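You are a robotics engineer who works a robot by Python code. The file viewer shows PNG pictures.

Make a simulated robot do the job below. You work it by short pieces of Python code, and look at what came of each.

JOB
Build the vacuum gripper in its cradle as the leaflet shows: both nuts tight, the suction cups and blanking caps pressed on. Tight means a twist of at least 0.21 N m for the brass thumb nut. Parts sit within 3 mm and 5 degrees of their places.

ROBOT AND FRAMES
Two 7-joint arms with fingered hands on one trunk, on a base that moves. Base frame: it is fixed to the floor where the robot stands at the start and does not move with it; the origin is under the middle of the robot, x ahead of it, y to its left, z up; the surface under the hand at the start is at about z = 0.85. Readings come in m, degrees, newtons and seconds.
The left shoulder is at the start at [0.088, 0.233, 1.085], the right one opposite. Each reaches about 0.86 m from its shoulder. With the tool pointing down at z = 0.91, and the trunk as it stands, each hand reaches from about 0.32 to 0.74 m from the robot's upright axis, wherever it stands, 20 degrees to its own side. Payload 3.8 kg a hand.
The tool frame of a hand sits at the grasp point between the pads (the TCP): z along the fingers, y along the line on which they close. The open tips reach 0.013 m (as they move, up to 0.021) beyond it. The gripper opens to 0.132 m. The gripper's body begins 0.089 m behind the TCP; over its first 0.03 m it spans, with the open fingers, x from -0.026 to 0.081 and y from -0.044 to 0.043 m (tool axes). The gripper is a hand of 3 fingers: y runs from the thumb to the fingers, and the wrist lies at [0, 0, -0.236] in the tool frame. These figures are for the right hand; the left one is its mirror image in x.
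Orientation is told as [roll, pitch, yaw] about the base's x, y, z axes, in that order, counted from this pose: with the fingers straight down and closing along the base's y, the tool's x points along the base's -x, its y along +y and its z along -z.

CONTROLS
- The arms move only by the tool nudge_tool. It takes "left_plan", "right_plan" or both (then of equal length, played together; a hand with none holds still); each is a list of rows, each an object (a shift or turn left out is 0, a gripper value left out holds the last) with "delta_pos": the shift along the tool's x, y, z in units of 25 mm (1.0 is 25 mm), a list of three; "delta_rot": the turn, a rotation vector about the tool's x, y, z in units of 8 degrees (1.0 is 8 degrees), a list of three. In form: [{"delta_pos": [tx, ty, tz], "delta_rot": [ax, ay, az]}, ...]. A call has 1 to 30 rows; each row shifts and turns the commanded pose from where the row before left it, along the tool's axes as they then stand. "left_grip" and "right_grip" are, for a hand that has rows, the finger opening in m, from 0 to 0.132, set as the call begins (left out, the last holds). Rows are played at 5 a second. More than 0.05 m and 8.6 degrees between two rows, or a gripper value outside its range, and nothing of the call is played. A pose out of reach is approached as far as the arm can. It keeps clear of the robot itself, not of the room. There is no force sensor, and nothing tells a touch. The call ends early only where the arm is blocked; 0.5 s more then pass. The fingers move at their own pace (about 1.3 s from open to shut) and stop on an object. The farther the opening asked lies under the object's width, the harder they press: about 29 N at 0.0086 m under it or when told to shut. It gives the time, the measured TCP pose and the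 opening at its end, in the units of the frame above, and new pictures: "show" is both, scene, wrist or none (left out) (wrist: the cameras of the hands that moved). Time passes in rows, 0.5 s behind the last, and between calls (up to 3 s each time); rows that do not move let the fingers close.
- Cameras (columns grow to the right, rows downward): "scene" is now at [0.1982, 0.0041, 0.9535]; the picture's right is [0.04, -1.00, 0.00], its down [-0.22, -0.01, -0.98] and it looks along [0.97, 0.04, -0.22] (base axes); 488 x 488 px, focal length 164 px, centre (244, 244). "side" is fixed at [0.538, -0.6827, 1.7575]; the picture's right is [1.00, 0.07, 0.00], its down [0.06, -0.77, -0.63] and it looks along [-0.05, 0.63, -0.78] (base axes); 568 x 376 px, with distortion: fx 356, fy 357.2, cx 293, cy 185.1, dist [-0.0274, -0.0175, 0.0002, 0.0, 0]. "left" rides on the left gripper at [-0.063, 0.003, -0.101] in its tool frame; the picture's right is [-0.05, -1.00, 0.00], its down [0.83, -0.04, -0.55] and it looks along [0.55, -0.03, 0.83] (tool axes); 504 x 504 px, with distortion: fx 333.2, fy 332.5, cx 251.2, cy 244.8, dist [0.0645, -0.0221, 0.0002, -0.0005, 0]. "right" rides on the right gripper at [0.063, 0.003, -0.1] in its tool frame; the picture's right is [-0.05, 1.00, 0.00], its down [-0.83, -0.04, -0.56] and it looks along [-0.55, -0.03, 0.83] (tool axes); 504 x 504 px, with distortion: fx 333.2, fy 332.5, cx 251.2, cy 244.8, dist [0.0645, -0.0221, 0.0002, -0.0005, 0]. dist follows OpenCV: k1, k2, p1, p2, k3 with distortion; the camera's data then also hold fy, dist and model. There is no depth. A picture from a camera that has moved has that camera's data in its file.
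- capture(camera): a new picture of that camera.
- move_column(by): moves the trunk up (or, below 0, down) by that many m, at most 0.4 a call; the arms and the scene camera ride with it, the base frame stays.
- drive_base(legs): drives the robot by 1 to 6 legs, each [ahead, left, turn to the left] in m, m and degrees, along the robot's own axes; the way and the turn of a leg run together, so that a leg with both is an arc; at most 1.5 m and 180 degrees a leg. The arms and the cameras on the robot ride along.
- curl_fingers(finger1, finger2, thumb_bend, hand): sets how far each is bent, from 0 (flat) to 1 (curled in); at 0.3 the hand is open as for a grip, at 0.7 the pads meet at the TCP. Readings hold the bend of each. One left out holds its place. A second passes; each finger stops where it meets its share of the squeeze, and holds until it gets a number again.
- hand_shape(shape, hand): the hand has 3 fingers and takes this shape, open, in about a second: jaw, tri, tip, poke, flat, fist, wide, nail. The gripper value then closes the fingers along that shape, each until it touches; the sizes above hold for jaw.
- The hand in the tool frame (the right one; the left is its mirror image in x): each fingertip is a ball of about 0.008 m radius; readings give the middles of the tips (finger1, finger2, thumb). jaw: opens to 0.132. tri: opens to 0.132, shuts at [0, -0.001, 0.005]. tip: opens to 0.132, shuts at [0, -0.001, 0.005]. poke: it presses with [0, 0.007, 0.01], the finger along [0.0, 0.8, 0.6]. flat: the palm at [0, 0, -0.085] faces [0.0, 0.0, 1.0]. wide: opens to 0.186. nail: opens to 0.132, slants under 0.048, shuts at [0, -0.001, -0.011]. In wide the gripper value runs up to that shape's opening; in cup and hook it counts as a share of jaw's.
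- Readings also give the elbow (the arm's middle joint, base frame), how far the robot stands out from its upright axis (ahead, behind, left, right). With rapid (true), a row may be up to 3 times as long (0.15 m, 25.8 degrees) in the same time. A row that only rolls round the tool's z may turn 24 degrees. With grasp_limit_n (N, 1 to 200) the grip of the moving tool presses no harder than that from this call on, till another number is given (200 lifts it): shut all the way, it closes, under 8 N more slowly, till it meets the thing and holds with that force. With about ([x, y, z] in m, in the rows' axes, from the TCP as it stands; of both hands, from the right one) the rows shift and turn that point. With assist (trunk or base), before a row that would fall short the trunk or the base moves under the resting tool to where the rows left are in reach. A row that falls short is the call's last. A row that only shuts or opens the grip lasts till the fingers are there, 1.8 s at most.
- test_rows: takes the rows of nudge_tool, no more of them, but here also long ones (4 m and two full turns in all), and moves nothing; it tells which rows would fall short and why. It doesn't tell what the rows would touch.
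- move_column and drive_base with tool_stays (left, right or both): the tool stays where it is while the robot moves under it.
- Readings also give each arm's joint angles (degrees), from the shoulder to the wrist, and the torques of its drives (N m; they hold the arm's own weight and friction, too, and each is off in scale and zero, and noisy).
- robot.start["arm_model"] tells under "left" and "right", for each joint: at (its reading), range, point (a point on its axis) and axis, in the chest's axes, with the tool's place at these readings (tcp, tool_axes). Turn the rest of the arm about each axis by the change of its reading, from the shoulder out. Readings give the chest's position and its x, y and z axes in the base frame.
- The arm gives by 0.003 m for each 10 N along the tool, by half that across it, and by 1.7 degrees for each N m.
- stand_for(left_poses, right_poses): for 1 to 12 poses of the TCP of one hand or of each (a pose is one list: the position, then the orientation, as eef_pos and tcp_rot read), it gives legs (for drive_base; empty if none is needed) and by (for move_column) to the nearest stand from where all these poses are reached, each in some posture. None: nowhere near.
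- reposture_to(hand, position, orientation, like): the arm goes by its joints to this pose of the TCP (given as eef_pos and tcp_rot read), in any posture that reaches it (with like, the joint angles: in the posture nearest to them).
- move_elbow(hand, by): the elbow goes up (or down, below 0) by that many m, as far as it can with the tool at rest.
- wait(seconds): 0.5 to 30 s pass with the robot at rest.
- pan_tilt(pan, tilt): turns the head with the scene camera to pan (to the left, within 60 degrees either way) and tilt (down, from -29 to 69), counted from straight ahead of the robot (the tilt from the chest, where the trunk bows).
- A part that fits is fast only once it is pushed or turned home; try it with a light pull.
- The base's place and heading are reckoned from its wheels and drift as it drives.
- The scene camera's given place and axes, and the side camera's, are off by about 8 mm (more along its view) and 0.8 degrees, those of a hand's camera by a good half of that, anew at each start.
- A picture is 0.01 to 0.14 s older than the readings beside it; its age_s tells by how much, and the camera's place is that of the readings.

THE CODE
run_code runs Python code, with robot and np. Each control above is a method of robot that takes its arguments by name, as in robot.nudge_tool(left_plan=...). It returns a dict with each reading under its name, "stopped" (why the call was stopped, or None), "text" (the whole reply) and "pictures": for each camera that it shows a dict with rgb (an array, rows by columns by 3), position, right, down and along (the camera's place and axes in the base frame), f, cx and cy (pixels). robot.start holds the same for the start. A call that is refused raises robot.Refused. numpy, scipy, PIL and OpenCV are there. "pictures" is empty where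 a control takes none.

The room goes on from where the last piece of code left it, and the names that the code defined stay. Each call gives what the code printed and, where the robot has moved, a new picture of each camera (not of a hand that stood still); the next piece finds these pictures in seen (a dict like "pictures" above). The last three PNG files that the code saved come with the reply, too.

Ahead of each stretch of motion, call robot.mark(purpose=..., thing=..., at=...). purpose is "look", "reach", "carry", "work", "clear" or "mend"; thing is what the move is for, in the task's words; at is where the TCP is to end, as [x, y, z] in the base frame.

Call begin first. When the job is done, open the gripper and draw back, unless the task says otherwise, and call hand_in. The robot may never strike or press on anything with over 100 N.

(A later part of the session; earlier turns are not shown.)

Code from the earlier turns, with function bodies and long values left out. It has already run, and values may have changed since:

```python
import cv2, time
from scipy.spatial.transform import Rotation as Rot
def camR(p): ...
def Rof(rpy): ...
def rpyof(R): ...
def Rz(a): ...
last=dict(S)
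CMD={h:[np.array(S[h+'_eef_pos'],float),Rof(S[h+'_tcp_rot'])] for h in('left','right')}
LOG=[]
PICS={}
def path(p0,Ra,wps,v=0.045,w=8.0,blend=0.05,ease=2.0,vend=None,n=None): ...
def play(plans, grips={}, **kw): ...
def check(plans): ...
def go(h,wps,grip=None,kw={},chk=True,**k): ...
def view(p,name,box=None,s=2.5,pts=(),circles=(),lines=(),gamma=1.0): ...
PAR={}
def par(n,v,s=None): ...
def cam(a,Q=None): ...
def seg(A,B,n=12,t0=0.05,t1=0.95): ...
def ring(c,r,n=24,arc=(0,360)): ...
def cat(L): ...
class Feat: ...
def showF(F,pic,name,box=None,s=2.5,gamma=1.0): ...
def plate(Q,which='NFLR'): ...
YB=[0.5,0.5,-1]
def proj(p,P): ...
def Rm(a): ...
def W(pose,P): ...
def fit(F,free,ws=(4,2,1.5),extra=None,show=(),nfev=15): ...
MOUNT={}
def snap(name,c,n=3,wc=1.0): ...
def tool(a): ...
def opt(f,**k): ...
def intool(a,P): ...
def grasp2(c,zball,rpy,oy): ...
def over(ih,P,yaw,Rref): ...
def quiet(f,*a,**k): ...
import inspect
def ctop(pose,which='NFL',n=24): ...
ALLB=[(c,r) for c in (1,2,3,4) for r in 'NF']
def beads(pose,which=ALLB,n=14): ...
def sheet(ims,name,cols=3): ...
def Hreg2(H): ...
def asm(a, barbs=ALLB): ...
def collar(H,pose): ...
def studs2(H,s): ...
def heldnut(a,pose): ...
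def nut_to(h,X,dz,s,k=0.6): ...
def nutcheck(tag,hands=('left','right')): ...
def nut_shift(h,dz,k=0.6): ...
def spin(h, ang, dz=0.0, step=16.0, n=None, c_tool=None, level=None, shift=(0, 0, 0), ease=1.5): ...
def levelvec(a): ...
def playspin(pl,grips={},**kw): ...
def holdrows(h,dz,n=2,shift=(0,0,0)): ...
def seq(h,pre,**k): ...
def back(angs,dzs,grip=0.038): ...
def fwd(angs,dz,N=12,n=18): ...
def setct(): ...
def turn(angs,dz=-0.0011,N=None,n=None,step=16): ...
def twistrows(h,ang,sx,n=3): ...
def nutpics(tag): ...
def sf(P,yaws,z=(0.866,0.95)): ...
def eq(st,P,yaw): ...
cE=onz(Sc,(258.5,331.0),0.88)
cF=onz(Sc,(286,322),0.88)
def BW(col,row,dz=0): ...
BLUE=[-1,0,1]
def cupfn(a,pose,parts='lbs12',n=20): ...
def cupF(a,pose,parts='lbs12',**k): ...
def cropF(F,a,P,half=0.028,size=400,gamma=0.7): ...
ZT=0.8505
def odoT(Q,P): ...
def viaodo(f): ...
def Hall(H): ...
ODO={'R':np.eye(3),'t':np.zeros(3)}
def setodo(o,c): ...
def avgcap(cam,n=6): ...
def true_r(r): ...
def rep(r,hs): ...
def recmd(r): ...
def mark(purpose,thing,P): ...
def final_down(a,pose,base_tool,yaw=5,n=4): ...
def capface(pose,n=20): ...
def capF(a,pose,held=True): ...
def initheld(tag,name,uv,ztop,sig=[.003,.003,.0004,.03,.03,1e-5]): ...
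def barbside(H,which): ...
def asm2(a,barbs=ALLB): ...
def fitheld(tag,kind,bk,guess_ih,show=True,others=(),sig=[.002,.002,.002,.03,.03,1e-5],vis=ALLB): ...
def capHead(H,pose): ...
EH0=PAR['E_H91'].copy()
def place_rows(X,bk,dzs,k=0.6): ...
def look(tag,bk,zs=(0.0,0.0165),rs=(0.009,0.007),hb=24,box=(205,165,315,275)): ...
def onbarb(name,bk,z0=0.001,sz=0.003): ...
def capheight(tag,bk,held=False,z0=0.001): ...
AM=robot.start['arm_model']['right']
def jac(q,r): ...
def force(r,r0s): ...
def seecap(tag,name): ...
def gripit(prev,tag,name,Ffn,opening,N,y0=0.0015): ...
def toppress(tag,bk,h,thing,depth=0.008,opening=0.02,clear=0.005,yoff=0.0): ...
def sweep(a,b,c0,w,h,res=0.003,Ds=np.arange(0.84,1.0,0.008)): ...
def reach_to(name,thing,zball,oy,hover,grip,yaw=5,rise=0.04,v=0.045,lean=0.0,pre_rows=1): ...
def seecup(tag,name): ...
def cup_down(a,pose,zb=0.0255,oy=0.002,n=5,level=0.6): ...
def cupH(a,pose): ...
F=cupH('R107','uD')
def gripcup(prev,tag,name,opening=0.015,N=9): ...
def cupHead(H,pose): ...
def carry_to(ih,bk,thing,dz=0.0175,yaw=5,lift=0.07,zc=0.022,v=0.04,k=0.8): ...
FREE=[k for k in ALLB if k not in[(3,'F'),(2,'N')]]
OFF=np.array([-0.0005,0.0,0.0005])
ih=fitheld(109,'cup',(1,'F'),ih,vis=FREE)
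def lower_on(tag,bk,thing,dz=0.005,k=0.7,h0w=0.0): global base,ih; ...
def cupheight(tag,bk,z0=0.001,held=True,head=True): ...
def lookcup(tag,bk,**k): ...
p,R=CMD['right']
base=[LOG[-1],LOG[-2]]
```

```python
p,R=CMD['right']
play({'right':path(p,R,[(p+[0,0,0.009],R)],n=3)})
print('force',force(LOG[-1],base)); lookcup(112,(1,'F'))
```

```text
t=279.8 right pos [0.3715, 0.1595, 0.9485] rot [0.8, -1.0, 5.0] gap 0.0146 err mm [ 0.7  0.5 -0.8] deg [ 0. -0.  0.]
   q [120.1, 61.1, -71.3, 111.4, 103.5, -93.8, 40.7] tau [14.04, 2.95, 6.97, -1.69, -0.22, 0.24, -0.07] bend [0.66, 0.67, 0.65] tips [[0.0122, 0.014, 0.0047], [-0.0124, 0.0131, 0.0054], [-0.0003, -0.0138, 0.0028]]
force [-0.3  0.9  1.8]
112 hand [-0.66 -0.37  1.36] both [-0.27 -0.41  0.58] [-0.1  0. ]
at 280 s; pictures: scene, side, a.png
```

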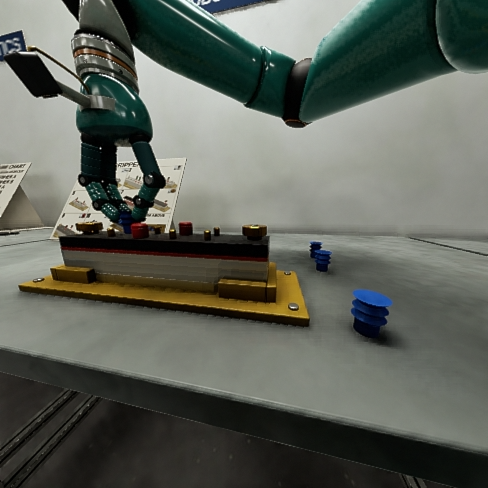

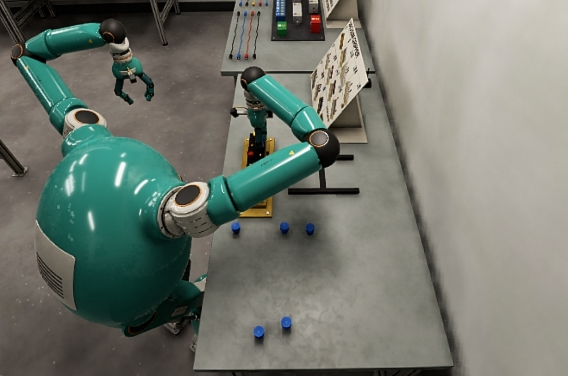

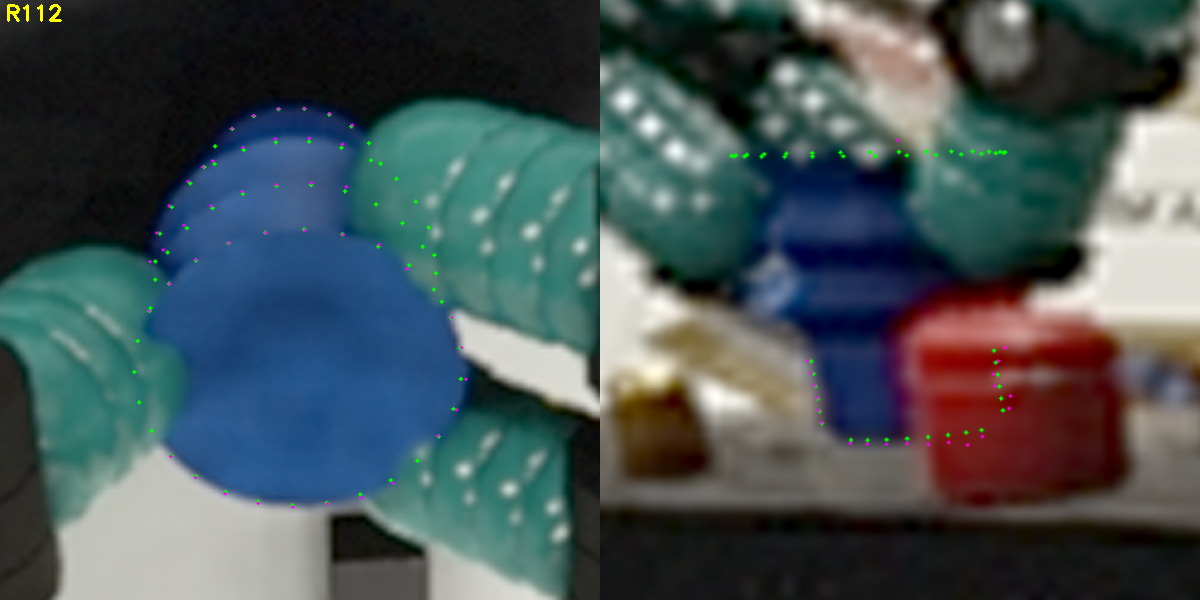

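```python
p,R=CMD['right']
play({'right':path(p,R,[(p+[0,0,0.0017],R)],n=1)})
print('force',force(LOG[-1],base)); lookcup(113,(1,'F'))
```

```text
t=280.5 right pos [0.3708, 0.1599, 0.9491] rot [0.7, -0.9, 5.0] gap 0.0146 err mm [-0.   0.9 -1.9] deg [-0.1  0.1 -0. ]
   q [120.2, 61.1, -71.2, 111.4, 103.7, -94.0, 40.7] tau [14.56, 4.27, 7.99, -1.7, -0.32, 0.21, -0.03] bend [0.66, 0.67, 0.65] tips [[0.0122, 0.014, 0.0047], [-0.0124, 0.0131, 0.0054], [-0.0003, -0.0138, 0.0028]]
force [0.2 0.9 4.5]
113 hand [-0.67 -0.36  1.33] both [-0.24 -0.52  0.6 ] [-0.3 -0.1]
at 280 s; pictures: scene, side, a.png
```

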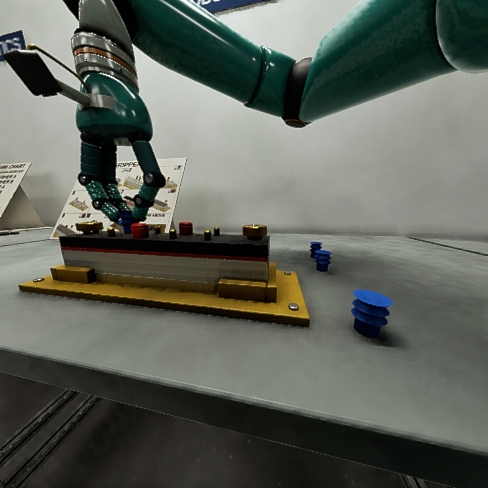

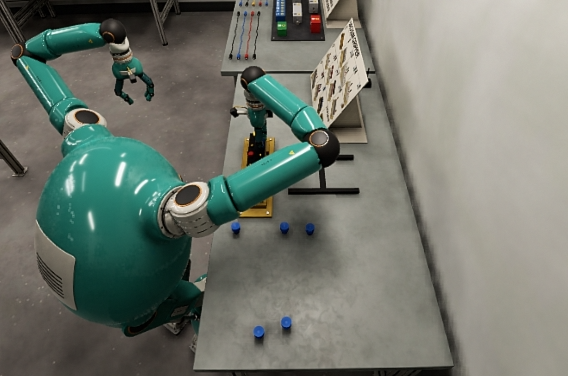

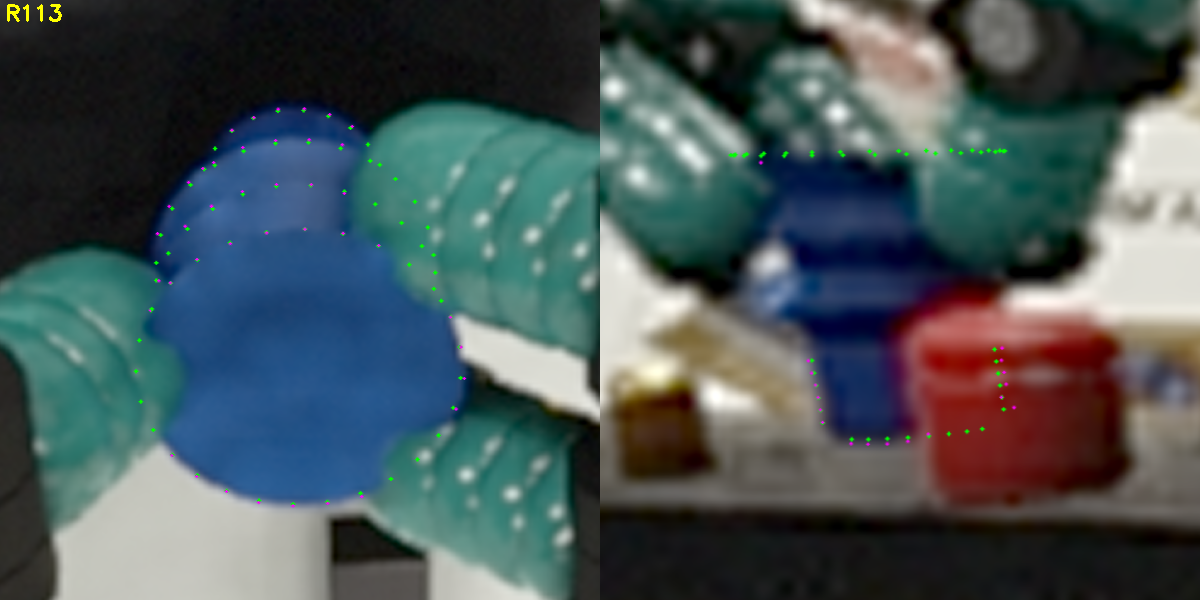

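```python
for n,P in(('uB',PAR['lm_cupB']),('uC',PAR['lm_cupC']),('uE',cE),('uF',cF)): par(n,[P[0],P[1],ZT,0,0,0],[.01,.01,.0003,1e-5,1e-5,1e-5])
Fs={n:[cupF('S86',n,'l')] for n in('uB','uC','uE','uF')}
Fs['uB']+=[cupF('H86','uB','lbs'),cupF('H106','uB','lbs')]; Fs['uC']+=[cupF('H86','uC','lbs')]; Fs['uF']+=[cupF('H86','uF','lbs')]
Fs['uB']=Fs['uB'][1:]; Fs['uC']=Fs['uC'][1:]+[cupF('S59','uC','l')]
for n in Fs: fit(Fs[n],[n],ws=(3,1.5),show=True)
sheet([cropF(Fs[n],a,PAR[n][:3]+[0,0,0.016],0.03,300) for n,a in(('uB','H86'),('uB','H106'),('uC','H86'),('uC','S59'),('uE','S86'),('uF','S86'),('uF','H86'))],'b.png',4)
# let go and go over cup C
p0,R0=CMD['right']; Rv=Rof([0.2,0,5]); g,_=grasp2(PAR['uC'],ZT+0.0255,Rv,0.002); h=g+[0,0,0.05]
mark('clear','blue suction cup',p0+[0,0,0.04])
rows=[(p0-[0,0,0.002],R0)]*2+path(p0-[0,0,0.002],R0,[(p0+[0,0,0.04],None),(p0+[0.06,-0.09,0.04],Rv),(h,Rv)],v=0.045,blend=[0.015,0.05])
if check({'right':rows}): play({'right':rows},{'right':0.036})
snap('R114','right'); snap('H114','scene'); par('E_H114',EH0,np.repeat([0.0007,0.0015],3)); quiet(fit,Hall('H114'),['E_H114'],ws=(3,1.5))
view(cam('H114'),'a.png',box=(100,190,230,255),s=10,gamma=0.6,circles=[(BW(1,'F',z),r) for z,r in((0,0.0089),(0.0317,0.0129))])
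```

```text
uB [ 473.85 -120.13  850.03   -0.     -0.     -0.  ] sd [0.77 0.28 0.22 0.   0.   0.  ]
{'H86': (48, 0.16), 'H106': (48, 0.14)}
uC [ 548.55 -118.35  850.07    0.      0.     -0.  ] sd [0.4  0.29 0.19 0.   0.   0.  ]
{'H86': (47, 0.39), 'S59': (28, 0.18)}
uE [ 438.86 -423.79  850.49   -0.     -0.     -0.  ] sd [0.34 0.34 0.3  0.   0.   0.  ]
{'S86': (28, 0.16)}
uF [ 503.84 -395.23  849.77    0.     -0.     -0.  ] sd [0.25 0.29 0.16 0.   0.   0.  ]
{'S86': (28, 0.29), 'H86': (45, 0.18)}
t=283.6 right pos [0.5482, -0.1202, 0.9318] rot [0.9, -1.0, 9.7] gap 0.0366 err mm [-0.6  0.2  1.1] deg [ 0.8 -0.9  4.7]
   q [106.6, 128.5, -74.5, 135.1, 109.6, -83.3, -10.5] tau [1.34, 2.22, 5.54, -1.91, -0.18, 0.06, 0.0] bend [0.59, 0.59, 0.59] tips [[0.0114, 0.0266, 0.0051], [-0.012, 0.0259, 0.0053], [0.0001, -0.0257, 0.0035]]
at 284 s; pictures: scene, right, side, b.png, a.png
```

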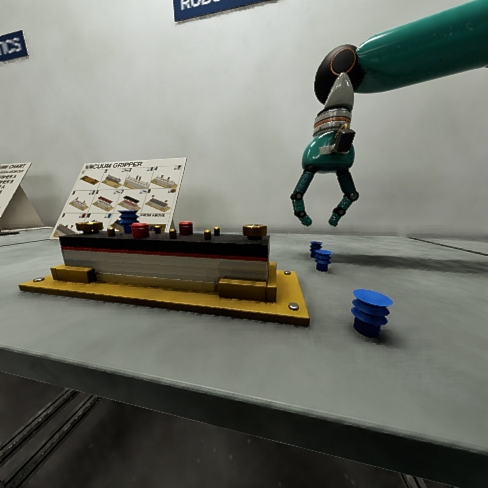

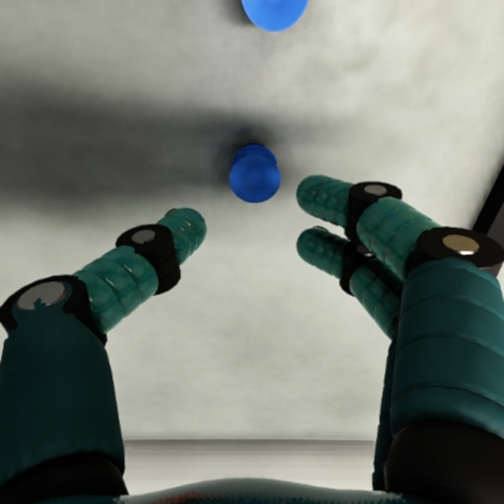

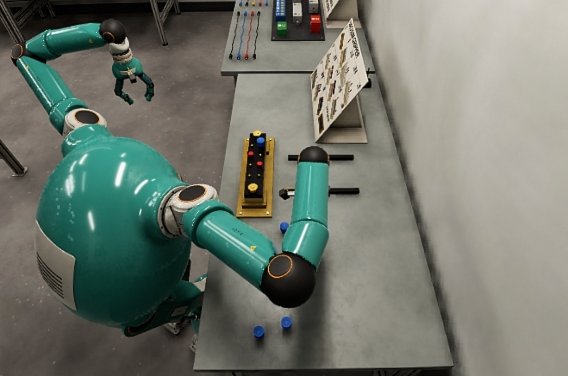

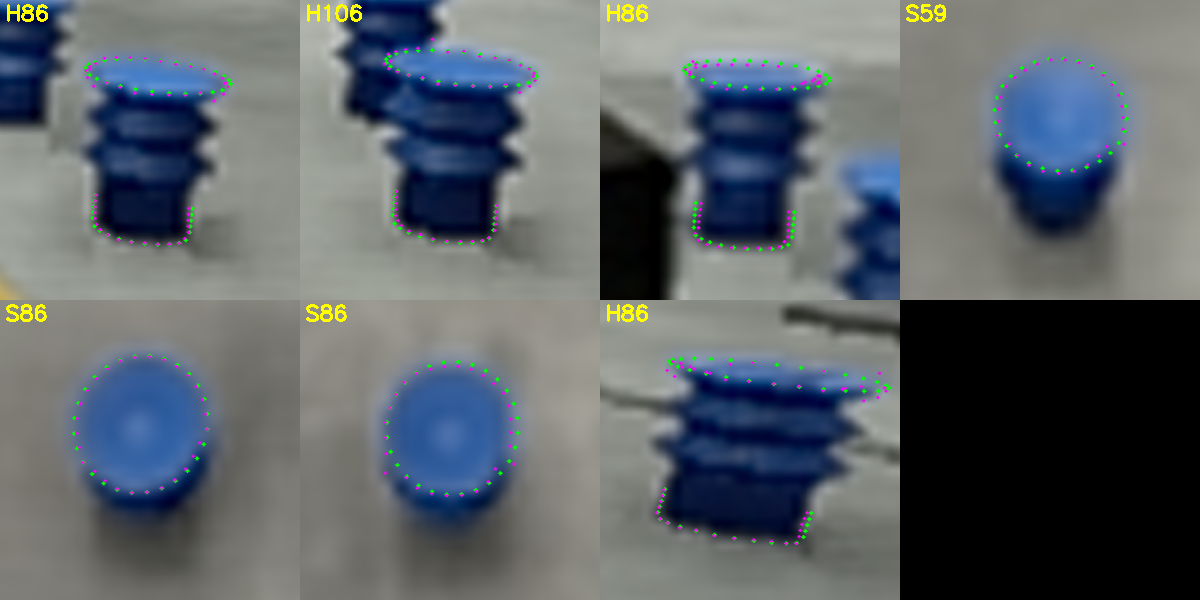

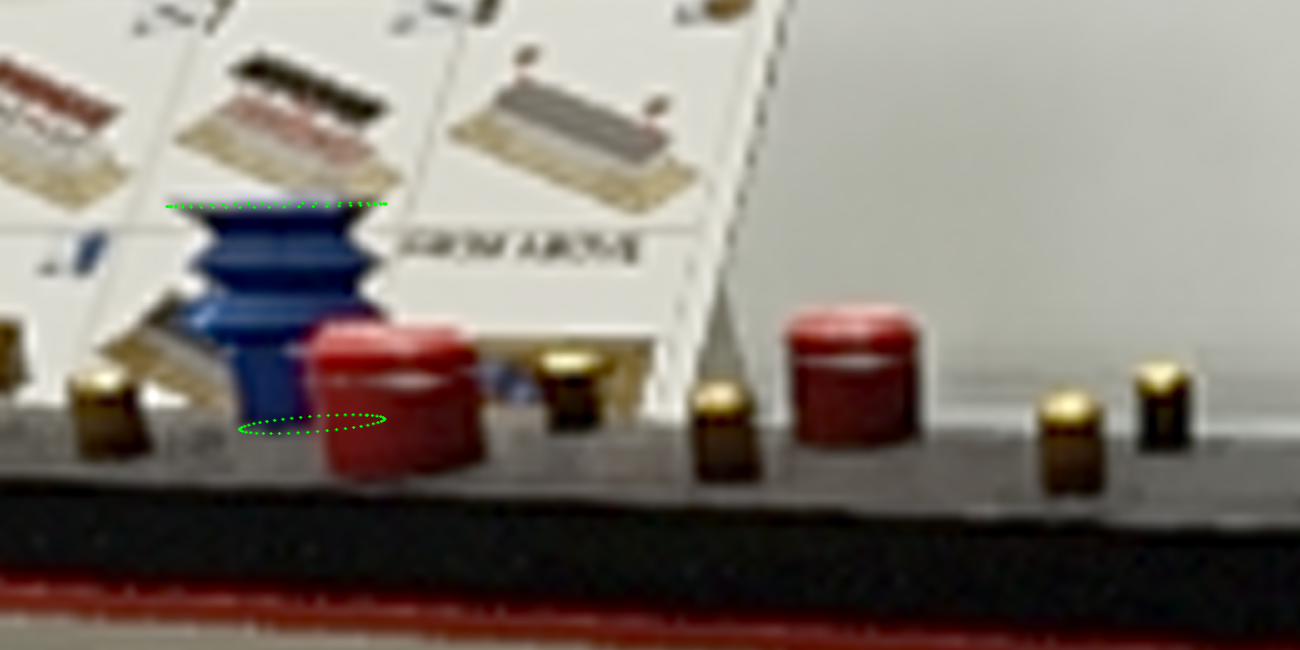

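```python
mark('reach','blue suction cup',g)
r=robot.drive_base(legs=[[0.0513,0.1745,-58.0]],tool_stays='right'); print(r['stopped'],r['robot x, y, heading'])
robot.mark(purpose='look',thing='vacuum gripper',at=r['right_eef_pos'])
r=robot.pan_tilt(pan=14,tilt=13); recmd(r); print(r['robot x, y, heading'])
snap('H115','scene'); snap('R115','right',wc=0.0)
Fh=Hall('H115')+[cupF('H115','uA')]
for f in Fh: f.search(3)
showF(Fh,'H115','a.png',box=(0,190,488,380),s=2.8,gamma=0.7)
```

```text
None [-0.0056, 0.0008, -0.1]
t=294.0 right pos [0.5462, -0.1243, 0.929] rot [1.3, -0.9, 9.6] gap 0.0366 err mm [0. 0. 0.] deg [0. 0. 0.]
   q [117.1, 56.1, -72.0, 90.4, 99.1, -93.8, -39.4] tau [15.12, 4.34, 6.68, -0.63, -0.09, 0.1, 0.0] bend [0.59, 0.59, 0.59] tips [[0.0114, 0.0266, 0.0051], [-0.012, 0.0259, 0.0053], [0.0001, -0.0257, 0.0035]]
[-0.0056, 0.0008, -0.1]
at 294 s; pictures: scene, right, left, side, a.png
```

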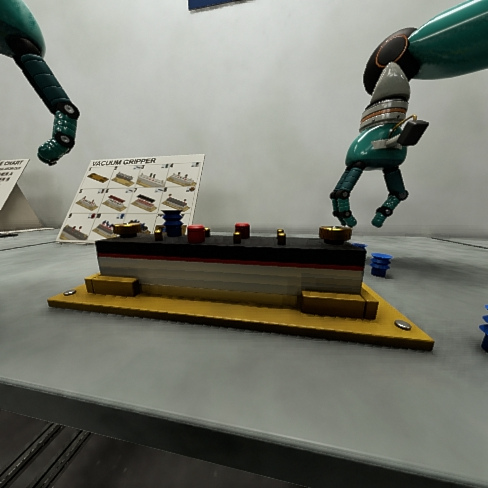

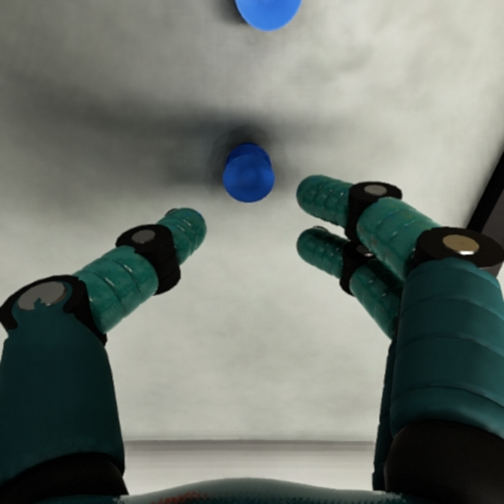

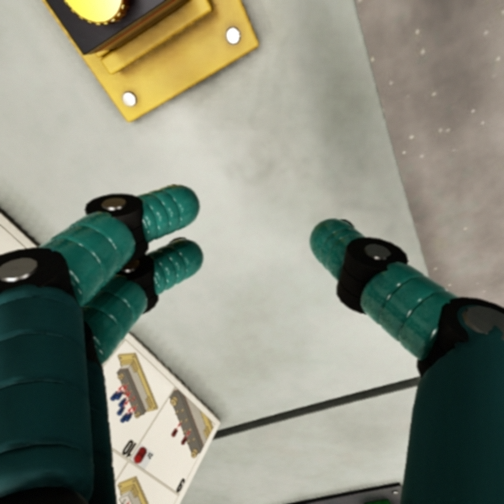

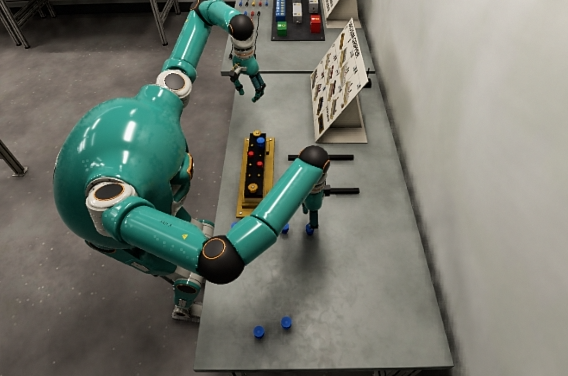

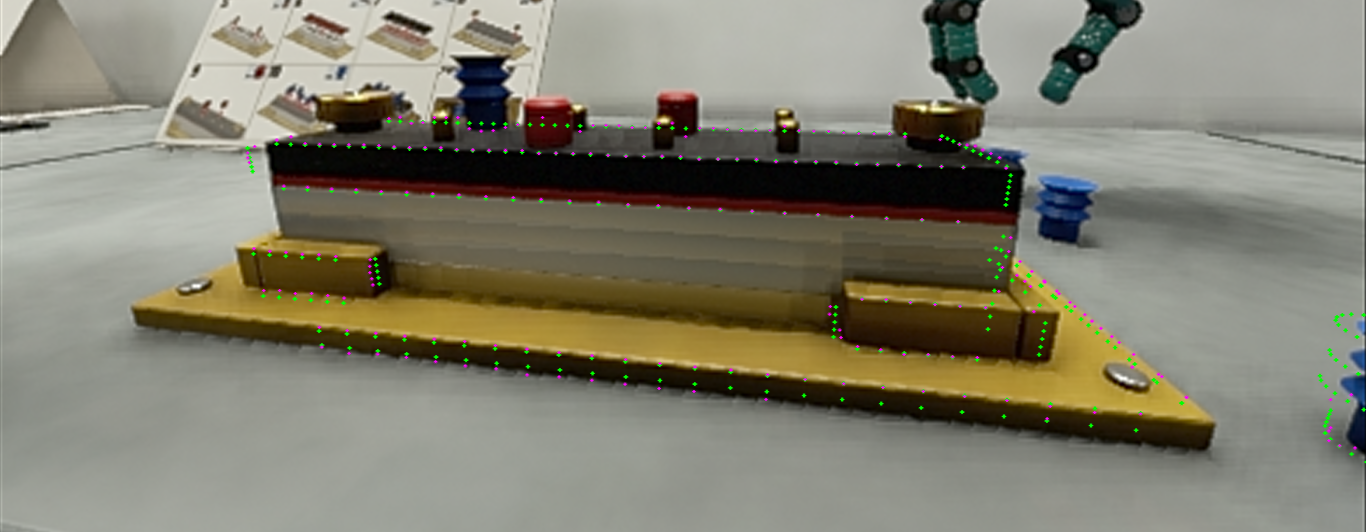

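```python
ODO['R']=Rz(0.2); ODO['t']=np.array([0.0016,-0.0006,0])-ODO['R']@np.array([-0.0056,0.0008,0]); recmd(r)
snap('H115','scene'); snap('R115','right',wc=0.0); snap('L115','left',wc=0.0)
def odoT(Q,P): 
    o=Q['odo']; return np.asarray(P)@Rm([0,0,o[5]]).T+[o[0],o[1],0]
par('odo',np.zeros(6),[.01,.01,1e-5,1e-5,1e-5,.03])
Fo=[viaodo(f) for f in Hall('H115')+[cupF('H115','uB','lbs'),cupF('R115','uC','l'),cupF('R115','uB','l'),Feat('L115',plate,chan=YB)]]
fit(Fo,['odo'],ws=(5,3),show=True); fit(Fo,['odo','E_H115','E_R115','E_L115'],ws=(2,1.5),show=True)
showF(Fo,'H115','a.png',box=(0,190,488,380),s=2.8,gamma=0.7); showF(Fo,'R115','b.png',box=(150,0,350,230),s=3,gamma=0.7)
```

```text
t=294.0 right pos [0.5538, -0.1177, 0.929] rot [1.3, -0.9, 10.7] gap 0.0366 err mm [0. 0. 0.] deg [0. 0. 0.]
   q [117.1, 56.1, -72.0, 90.4, 99.1, -93.8, -39.4] tau [15.12, 4.34, 6.68, -0.63, -0.09, 0.1, 0.0] bend [0.59, 0.59, 0.59] tips [[0.0114, 0.0266, 0.0051], [-0.012, 0.0259, 0.0053], [0.0001, -0.0257, 0.0035]]
odo [ 5.29 -1.4  -0.    0.    0.    0.13] sd [0.06 0.2  0.01 0.   0.   0.03]
{'H115': (278, 0.28), 'R115': (29, 1.84), 'L115': (10, 1.69)}
odo [ 5.33 -3.13 -0.    0.   -0.    0.32] sd [0.38 0.62 0.01 0.   0.   0.08]
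E_H115 [ 0.04  0.28 -0.66  0.1   0.02 -0.05] sd [0.36 0.18 0.39 0.05 0.07 0.03]
E_R115 [ 0.32  0.46  0.6  -0.04 -0.02  0.08] sd [0.37 0.39 0.38 0.08 0.08 0.08]
E_L115 [-0.09 -0.18 -0.1   0.03 -0.02  0.01] sd [0.48 0.43 0.48 0.08 0.08 0.09]
{'H115': (255, 0.18), 'R115': (19, 0.24), 'L115': (6, 0.92)}
at 294 s; pictures: a.png, b.png
```

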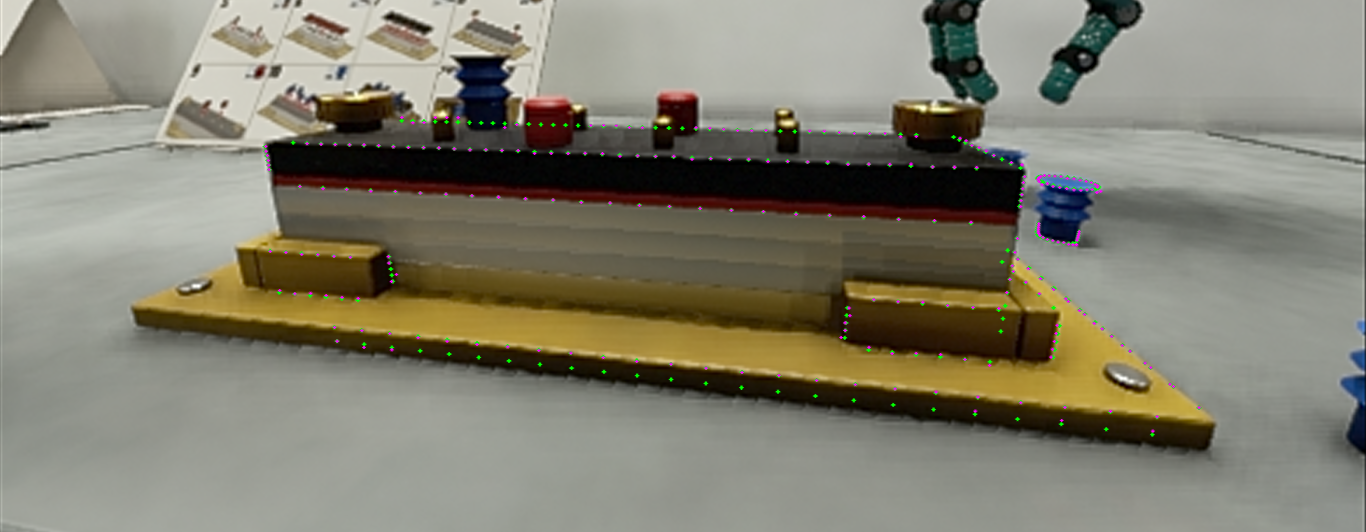

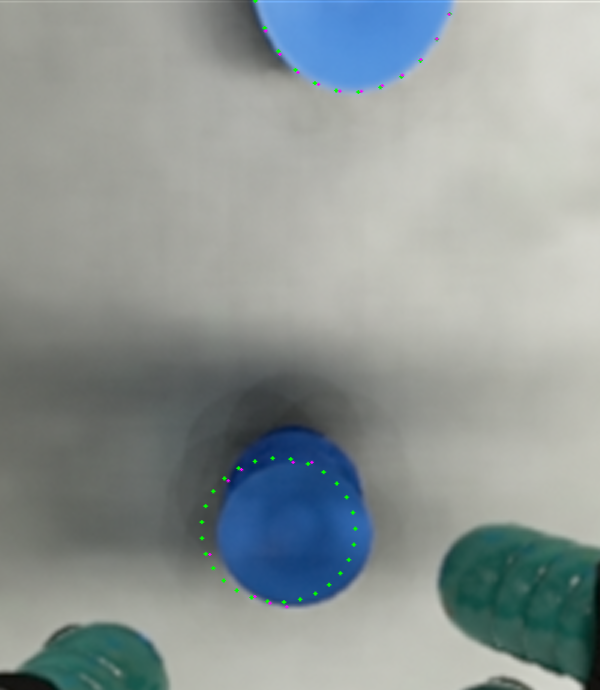

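```python
setodo(PAR['odo'],[0,0,0]); rep(r,['right']); EH0=PAR['E_H115'].copy()
PAR['uC'][1]+=0.0025; seecup(116,'uC')
def cup_down(a,pose,zb=0.0255,oy=0.0018,n=5,yaw=5):
    t,Q=tool(a); Rv=Rof([0.0,0,yaw]); D=Rv@Q.T; g=PAR[pose][:3]+[0,0,zb]-Rv@np.array([0,oy,0.0047])
    p=CMD['right'][0]+(g-t); R=D@CMD['right'][1]; print('move',(g-t)*1000)
    return go('right',[(p+[0,0,0.014],R),(p,R)],n=n,blend=0.008,v=0.008)
def pick(tag,name,n=5):
    global ih,F
    cup_down('R%d'%tag,name,n=n); a='R%d'%(tag+1)
    snap(a,'right'); F=cupH(a,name); quiet(fit,F,['E_'+a],ws=(4,2,1.5)); b=intool(a,PAR[name][:3])*1000; print('cup base in tool',b)
    if abs(b[0])>2.5 or abs(b[1]-2)>2.5: raise RuntimeError('off centre')
    ih=gripcup(a,'R%d'%(tag+2),name)
    if not(0.016<last['right_finger_gap']<0.024 and np.hypot(*ih[1][:2])<0.07): raise RuntimeError('grip')
mark('reach','blue suction cup',g)
pick(116,'uC',n=7)
def carry2(ih,bk,via=None,lift=0.11,zc=0.04):
    ihv=(ih[0],np.array([0,0,-1.0])+0.8*(ih[1]-[0,0,-1])); p,R=over(ihv,BW(*bk,0.0175),5,CMD['right'][1]); p=p+OFF; p0=CMD['right'][0]
    dirn=(p0-p)*[1,1,0]; dirn/=np.linalg.norm(dirn); mark('carry','blue suction cup',p)
    return go('right',[(p0+[0,0,lift]-0.005*dirn,None),(p+[0,0,zc]+0.008*dirn,R),(p,R)],v=0.04,vend=0.006,blend=[0.06,0.02])
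carry2(ih,(2,'F'),lift=0.09,zc=0.022); FREE.remove((2,'F'))
ih=fitheld(119,'cup',(2,'F'),ih,vis=FREE)
```

```text
t=294.0 right pos [0.5478, -0.1176, 0.929] rot [1.3, -0.9, 10.38] gap 0.0366 err mm [-0. -0.  0.] deg [ 0.  0. -0.]
   q [117.1, 56.1, -72.0, 90.4, 99.1, -93.8, -39.4] tau [15.12, 4.34, 6.68, -0.63, -0.09, 0.1, 0.0] bend [0.59, 0.59, 0.59] tips [[0.0114, 0.0266, 0.0051], [-0.012, 0.0259, 0.0053], [0.0001, -0.0257, 0.0035]]
uC [ 547.67 -117.17  850.74    0.     -0.      0.  ] sd [0.19 0.08 0.39 0.   0.   0.  ]
{'R116': (27, 0.08)}
base in tool [ 2.3929 -2.5388 78.9308]
move [ -0.0064  -2.0828 -48.8334]
t=295.7 right pos [0.5479, -0.12, 0.8809] rot [0.3, -0.4, 7.18] gap 0.0366 err mm [ 0.1 -0.3  0.7] deg [-0.1  0.   0.3]
   q [112.6, 55.4, -73.7, 92.2, 95.2, -90.2, -35.3] tau [14.9, 4.03, 6.83, -0.18, -0.09, 0.11, 0.02] bend [0.59, 0.59, 0.59] tips [[0.0114, 0.0266, 0.0051], [-0.012, 0.0259, 0.0053], [0.0001, -0.0257, 0.0035]]
cup base in tool [-0.1377  1.9125 30.3844]
t=297.1 right pos [0.5479, -0.1199, 0.8811] rot [0.3, -0.4, 7.18] gap 0.0192 err mm [ 0.1 -0.2  0.9] deg [-0.1  0.   0.3]
   q [112.6, 55.5, -73.6, 92.2, 95.2, -90.2, -35.3] tau [15.11, 4.77, 6.96, -0.33, -0.07, 0.06, 0.0] bend [0.66, 0.65, 0.64] tips [[0.0113, 0.0145, 0.005], [-0.0119, 0.0161, 0.005], [-0.0004, -0.0177, 0.0031]]
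held [ 548.24 -117.69  850.98    0.75   -0.59    0.  ] sd [0.24 0.22 0.29 0.44 0.33 0.  ]
{'R118': (47, 0.17)}
in hand [-0.6071  1.2986 30.1417] [-0.0042  0.0033 -1.    ]
t=300.3 right pos [0.3972, 0.1313, 0.9657] rot [-0.6, 0.7, 5.08] gap 0.0196 err mm [23.1 15.8  0.1] deg [ 0.1 -0.   0.1]
   q [132.8, 22.2, -73.0, 86.2, 106.3, -94.0, -1.2] tau [14.05, 4.98, 6.68, -1.0, -0.07, 0.11, 0.02] bend [0.66, 0.65, 0.64] tips [[0.0113, 0.0145, 0.005], [-0.0119, 0.0161, 0.005], [-0.0004, -0.0177, 0.0031]]
hand only [15.  10.1 17.7] both [15.1 10.1 17.5] tilt [-0.5  0.2] in hand [-1.1  1.3 30.6] [-0.001  0.007 -1.   ] E [-0.5  0.1  0.1]
at 300 s; pictures: scene, right, side, b.png, a.png
```

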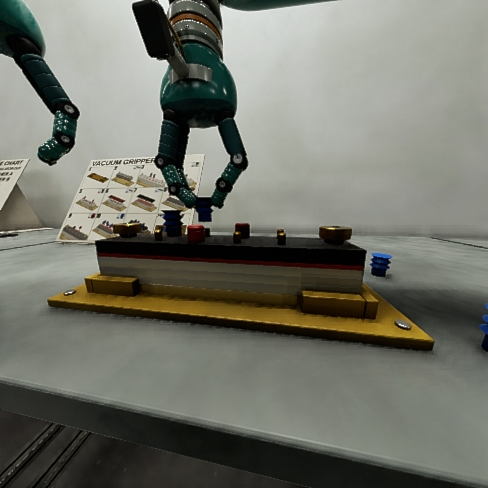

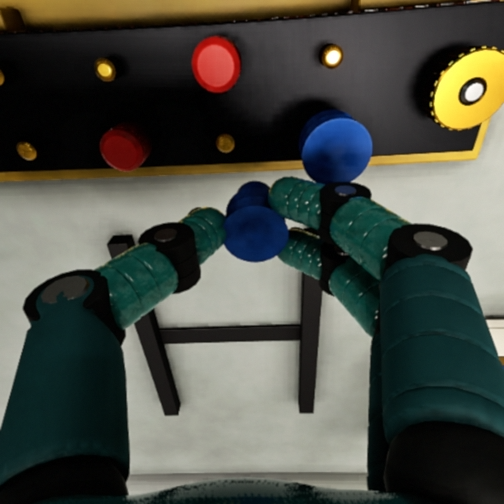

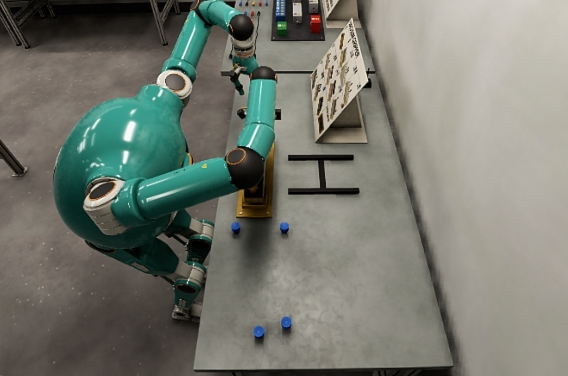

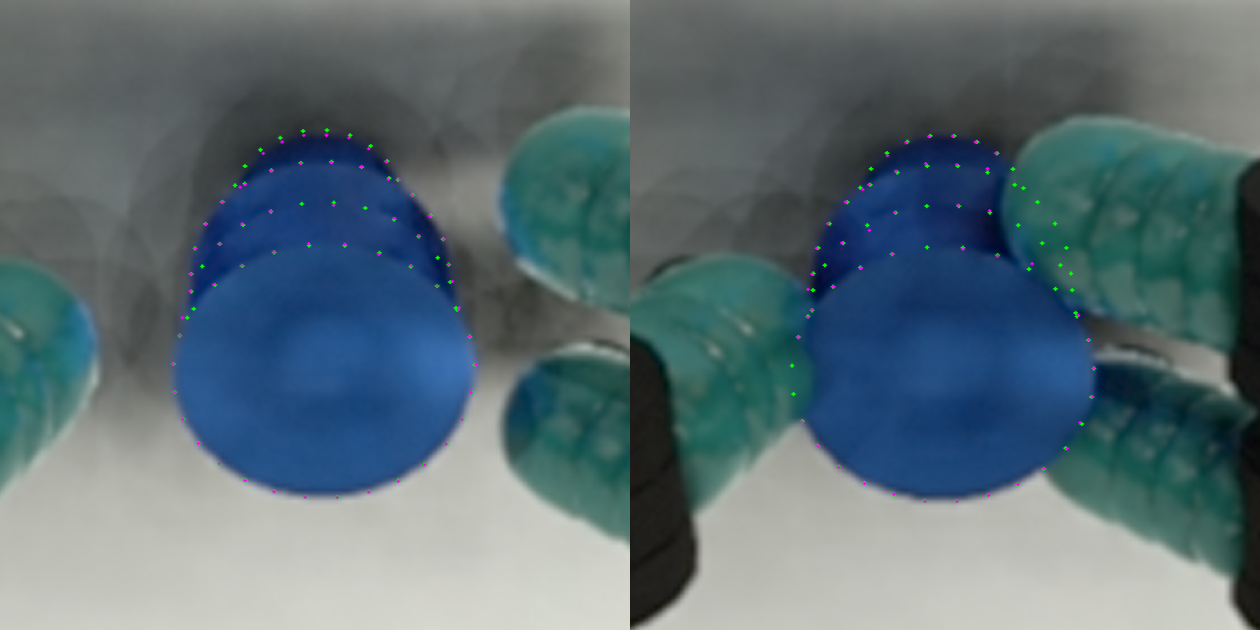

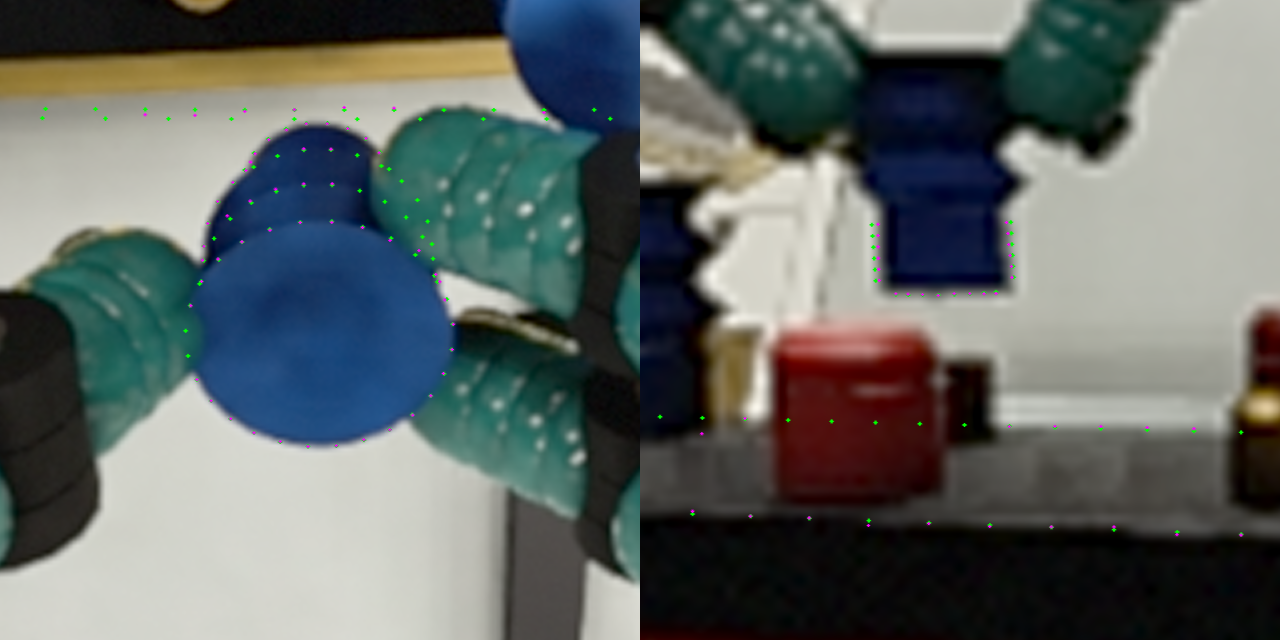

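```python
m,M=MOUNT['right']
for a in('R112','R113','R114','R115','R116','R117','R118','R119'):
    p=PICS[a]; raw=p['raw']; Rc=camR(raw)@M.T
    print(a,'cmd',np.round(p['cmd'][0],4),np.round(rpyof(p['cmd'][1]),1),'tcp',p['tcp'][0],np.round(rpyof(p['tcp'][1]),1),'cam',np.round(raw['position']-Rc@m,4),np.round(rpyof(Rc),1))
for l in LOG[-8:]: print(l['t'],l['right_eef_pos'],l['right_tcp_rot'],l['right_joint angles'],l['stopped'],l['text'].split('\n')[-1][:200])
def fk(r):
    q=r['right_joint angles']; A=np.array(AM['axis'],float); P=np.array(AM['point'],float); T=np.array(AM['tcp'],float); X=np.array(AM['tool_axes'],float).T; d=np.radians(np.array(q)-np.array(AM['at']))
    for i in range(7):
        Rr=Rot.from_rotvec(A[i]/np.linalg.norm(A[i])*d[i]).as_matrix(); P[i+1:]=(P[i+1:]-P[i])@Rr.T+P[i]; A[i+1:]=A[i+1:]@Rr.T; T=Rr@(T-P[i])+P[i]; X=Rr@X
    C=np.array(r['chest axes']).T; return np.round(C@T+r['chest position'],4),np.round(rpyof(C@X),1)
for l in LOG[-8:]: print(l['t'],fk(l),[x for x in l['text'].split('\n') if x.startswith(('right_eef','right_tcp'))])
```

```text
R112 cmd [0.3708 0.159  0.9493] [0. 0. 0.] tcp [0.3715 0.1595 0.9485] [0. 0. 0.] cam [0.3697 0.1589 0.948 ] [-0.1  0.3 -0.1]
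R113 cmd [0.3708 0.159  0.951 ] [0. 0. 0.] tcp [0.3708 0.1599 0.9491] [-0.1  0.1 -0. ] cam [0.3716 0.1582 0.9486] [-0.1  0.3 -0.1]
R114 cmd [ 0.5488 -0.1204  0.9307] [0.2 0.  5. ] tcp [ 0.5482 -0.1202  0.9318] [ 0.9 -1.   9.7] cam [ 0.549  -0.1201  0.932 ] [0.1 0.1 4.7]
R115 cmd [ 0.5538 -0.1177  0.929 ] [ 1.3 -0.9 10.7] tcp [ 0.5538 -0.1177  0.929 ] [ 1.3 -0.9 10.7] cam [ 0.5538 -0.1177  0.9309] [0.4 0.3 5.7]
R116 cmd [ 0.5478 -0.1176  0.929 ] [ 1.3 -0.9 10.4] tcp [ 0.5478 -0.1176  0.929 ] [ 1.3 -0.9 10.4] cam [ 0.5478 -0.1175  0.9309] [0.4 0.3 5.4]
R117 cmd [ 0.5478 -0.1197  0.8802] [ 0.4 -0.4  6.9] tcp [ 0.5479 -0.12    0.8809] [ 0.3 -0.4  7.2] cam [ 0.5483 -0.1216  0.8828] [-0.5  0.6  2. ]
R118 cmd [ 0.5478 -0.1197  0.8802] [ 0.4 -0.4  6.9] tcp [ 0.5479 -0.1199  0.8811] [ 0.3 -0.4  7.2] cam [ 0.5484 -0.1214  0.883 ] [-0.5  0.6  2. ]
R119 cmd [0.3741 0.1155 0.9656] [-0.7  0.7  5. ] tcp [0.3972 0.1313 0.9657] [-0.6  0.7  5.1] cam [0.3955 0.1296 0.9654] [-1.5  1.7 -0.2]
280.5 [0.3708, 0.1599, 0.9491] [0.7, -0.9, 5.0] [120.2, 61.1, -71.2, 111.4, 103.7, -94.0, 40.7] None head pan, tilt: [-42.1, 12.9]
283.6 [0.5482, -0.1202, 0.9318] [0.9, -1.0, 9.7] [106.6, 128.5, -74.5, 135.1, 109.6, -83.3, -10.5] None head pan, tilt: [-42.1, 12.9]
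294.0 [0.5462, -0.1243, 0.929] [1.3, -0.9, 9.6] [117.1, 56.1, -72.0, 90.4, 99.1, -93.8, -39.4] None head pan, tilt: [14.1, 12.9]
294.0 [0.5538, -0.1177, 0.929] [1.3, -0.9, 10.7] [117.1, 56.1, -72.0, 90.4, 99.1, -93.8, -39.4] None head pan, tilt: [14.1, 12.9]
294.0 [0.5478, -0.1176, 0.929] [1.3, -0.9, 10.38] [117.1, 56.1, -72.0, 90.4, 99.1, -93.8, -39.4] None head pan, tilt: [14.1, 12.9]
295.7 [0.5479, -0.12, 0.8809] [0.3, -0.4, 7.18] [112.6, 55.4, -73.7, 92.2, 95.2, -90.2, -35.3] None head pan, tilt: [14.1, 12.9]
297.1 [0.5479, -0.1199, 0.8811] [0.3, -0.4, 7.18] [112.6, 55.5, -73.6, 92.2, 95.2, -90.2, -35.3] None head pan, tilt: [14.1, 12.9]
300.3 [0.3972, 0.1313, 0.9657] [-0.6, 0.7, 5.08] [132.8, 22.2, -73.0, 86.2, 106.3, -94.0, -1.2] None head pan, tilt: [14.1, 12.9]
280.5 (array([0.3667, 0.1616, 0.9486]), array([-0.1,  0.1,  0.9])) ['right_eef_pos: [0.3663, 0.1632, 0.9491]', 'right_tcp_rot: [0.7, -0.9, 5.9]']
283.6 (array([ 0.5483, -0.1157,  0.9301]), array([0.1, 0. , 5.7])) ['right_eef_pos: [0.5481, -0.1141, 0.9318]', 'right_tcp_rot: [0.9, -1.0, 10.6]']
294.0 (array([ 0.5471, -0.1179,  0.9313]), array([0.5, 0.1, 5.5])) ['right_eef_pos: [0.5462, -0.1182, 0.929]', 'right_tcp_rot: [1.3, -0.9, 10.5]']
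294.0 (array([ 0.5471, -0.1179,  0.9313]), array([0.5, 0.1, 5.5])) ['right_eef_pos: [0.5462, -0.1182, 0.929]', 'right_tcp_rot: [1.3, -0.9, 10.5]']
294.0 (array([ 0.5471, -0.1179,  0.9313]), array([0.5, 0.1, 5.5])) ['right_eef_pos: [0.5462, -0.1182, 0.929]', 'right_tcp_rot: [1.3, -0.9, 10.5]']
295.7 (array([ 0.5456, -0.1207,  0.8819]), array([-0.4,  0.5,  2.3])) ['right_eef_pos: [0.5463, -0.1206, 0.8809]', 'right_tcp_rot: [0.3, -0.4, 7.3]']
297.1 (array([ 0.5461, -0.121 ,  0.8826]), array([-0.4,  0.4,  2.2])) ['right_eef_pos: [0.5463, -0.1205, 0.8811]', 'right_tcp_rot: [0.3, -0.4, 7.3]']
300.3 (array([0.3946, 0.1287, 0.9649]), array([-1.5,  1.7,  0.1])) ['right_eef_pos: [0.3951, 0.1304, 0.9657]', 'right_tcp_rot: [-0.6, 0.7, 5.2]']
at 300 s; pictures: none, as the robot has not moved
```

```python
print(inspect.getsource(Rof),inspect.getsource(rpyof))
R0=np.diag([-1.,1,-1])
_RREF=np.diag([-1.,1,-1])
def Rof(rpy): return Rot.from_euler('xyz',rpy,degrees=True).as_matrix()@_RREF
def rpyof(R): return Rot.from_matrix(R@_RREF.T).as_euler('xyz',degrees=True)
CMD['right']=[np.array(last['right_eef_pos']),Rof(last['right_tcp_rot'])]; CMD['left']=[np.array(last['left_eef_pos']),Rof(last['left_tcp_rot'])]
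snap('R120','right',wc=0.0); snap('H120','scene')
raw=PICS['R120']['raw']; print(rpyof(camR(raw)@M.T),last['right_tcp_rot'])
def asm2(a,barbs=ALLB): return [Feat(a,ctop('cs','NFLR',40),sig=0.8),Feat(a,beads('cs',barbs),chan=YB)]
par('odo',np.zeros(6),[.01,.01,1e-5,1e-5,1e-5,.03])
Fo=[viaodo(f) for f in Hall('H120')+asm2('R120',FREE+[(2,'F')])]
fit(Fo,['odo'],ws=(5,3),show=True); fit(Fo,['odo','E_H120','E_R120'],ws=(2,1.5),show=True)
print('shift at body',(odoT(PAR,PAR['body'][:3])-PAR['body'][:3])*1000)
showF(Fo,'R120','a.png',box=(0,0,504,280),s=2.6,gamma=0.6)
```

```text
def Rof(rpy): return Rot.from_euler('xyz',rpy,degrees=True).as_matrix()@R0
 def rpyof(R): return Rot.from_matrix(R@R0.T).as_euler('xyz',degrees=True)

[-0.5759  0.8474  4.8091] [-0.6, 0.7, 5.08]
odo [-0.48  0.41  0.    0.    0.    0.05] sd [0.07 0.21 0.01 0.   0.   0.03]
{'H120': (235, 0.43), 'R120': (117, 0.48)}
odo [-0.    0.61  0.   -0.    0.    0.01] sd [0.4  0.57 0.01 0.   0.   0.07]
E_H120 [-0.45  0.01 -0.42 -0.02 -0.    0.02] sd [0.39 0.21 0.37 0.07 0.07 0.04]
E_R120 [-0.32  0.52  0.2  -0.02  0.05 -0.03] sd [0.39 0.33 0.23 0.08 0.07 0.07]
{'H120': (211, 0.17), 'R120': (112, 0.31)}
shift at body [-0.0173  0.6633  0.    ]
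at 300 s; pictures: a.png
```

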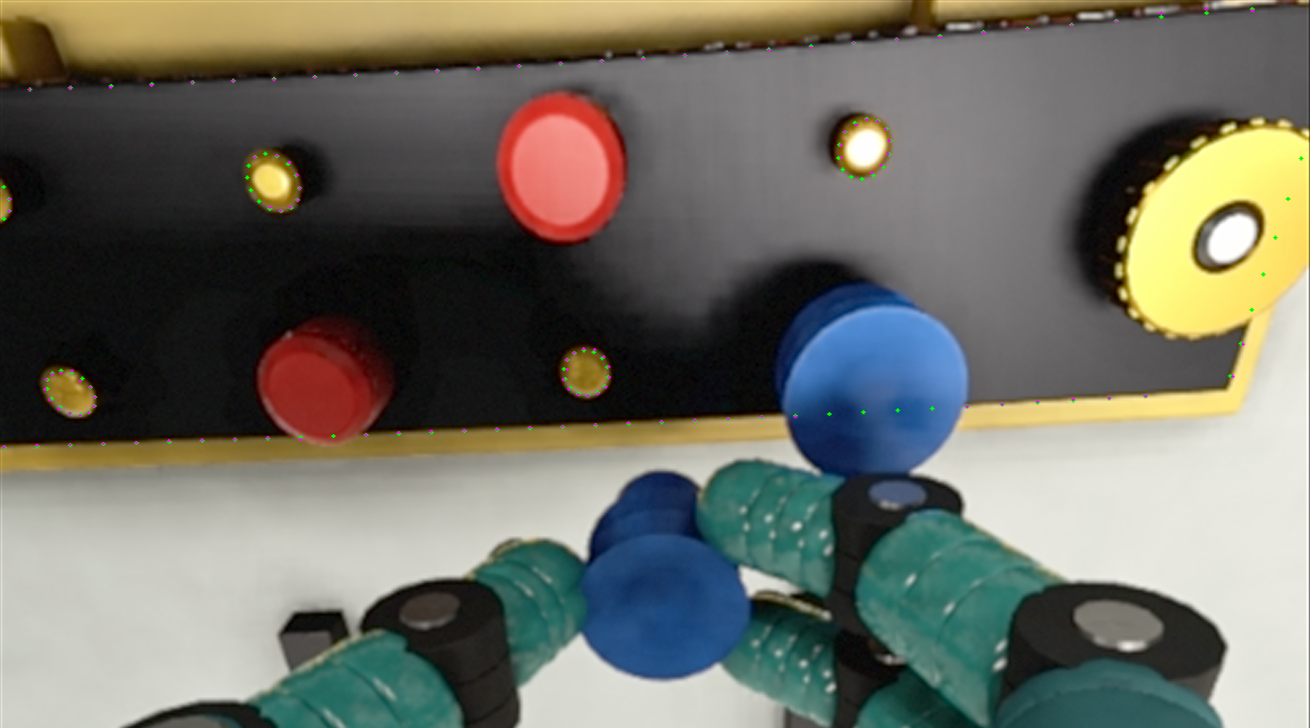

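```python
setodo(PAR['odo'],[0,0,0]); EH0=PAR['E_H120'].copy()
ih=fitheld(121,'cup',(2,'F'),ih,vis=FREE+[(2,'F')],show=False)
w_=place_rows(PAR['held'],(2,'F'),[0.0185,0.0165],k=0.7)
mark('mend','blue suction cup',w_[-1][0])
go('right',w_,n=4,v=0.012,blend=0.002)
ih=fitheld(122,'cup',(2,'F'),ih,vis=FREE)
```

```text
hand only [22.9 13.7 16.7] both [22.9 13.8 16.6] tilt [-0.6  1.3] in hand [-1.3  1.4 31. ] [-0.005 -0.003 -1.   ] E [-0.5  0.9  0.8]
t=301.5 right pos [0.3733, 0.1147, 0.9642] rot [-0.4, 0.1, 4.98] gap 0.0196 err mm [-0.5 -1.9 -1.4] deg [-0.2  0.3 -0.1]
   q [132.5, 24.9, -72.1, 94.3, 106.4, -93.1, 4.1] tau [13.38, 5.3, 6.56, -1.42, -0.04, 0.06, -0.04] bend [0.66, 0.65, 0.64] tips [[0.0113, 0.0145, 0.005], [-0.0119, 0.0161, 0.005], [-0.0004, -0.0177, 0.0031]]
hand only [-0.7 -0.6 17.6] both [-0.1 -0.5 16.4] tilt [-0.2  0.9] in hand [-1.5  1.4 31.7] [-0.011 -0.003 -1.   ] E [-0.1  1.2 -0. ]
at 302 s; pictures: scene, right, side, a.png
```

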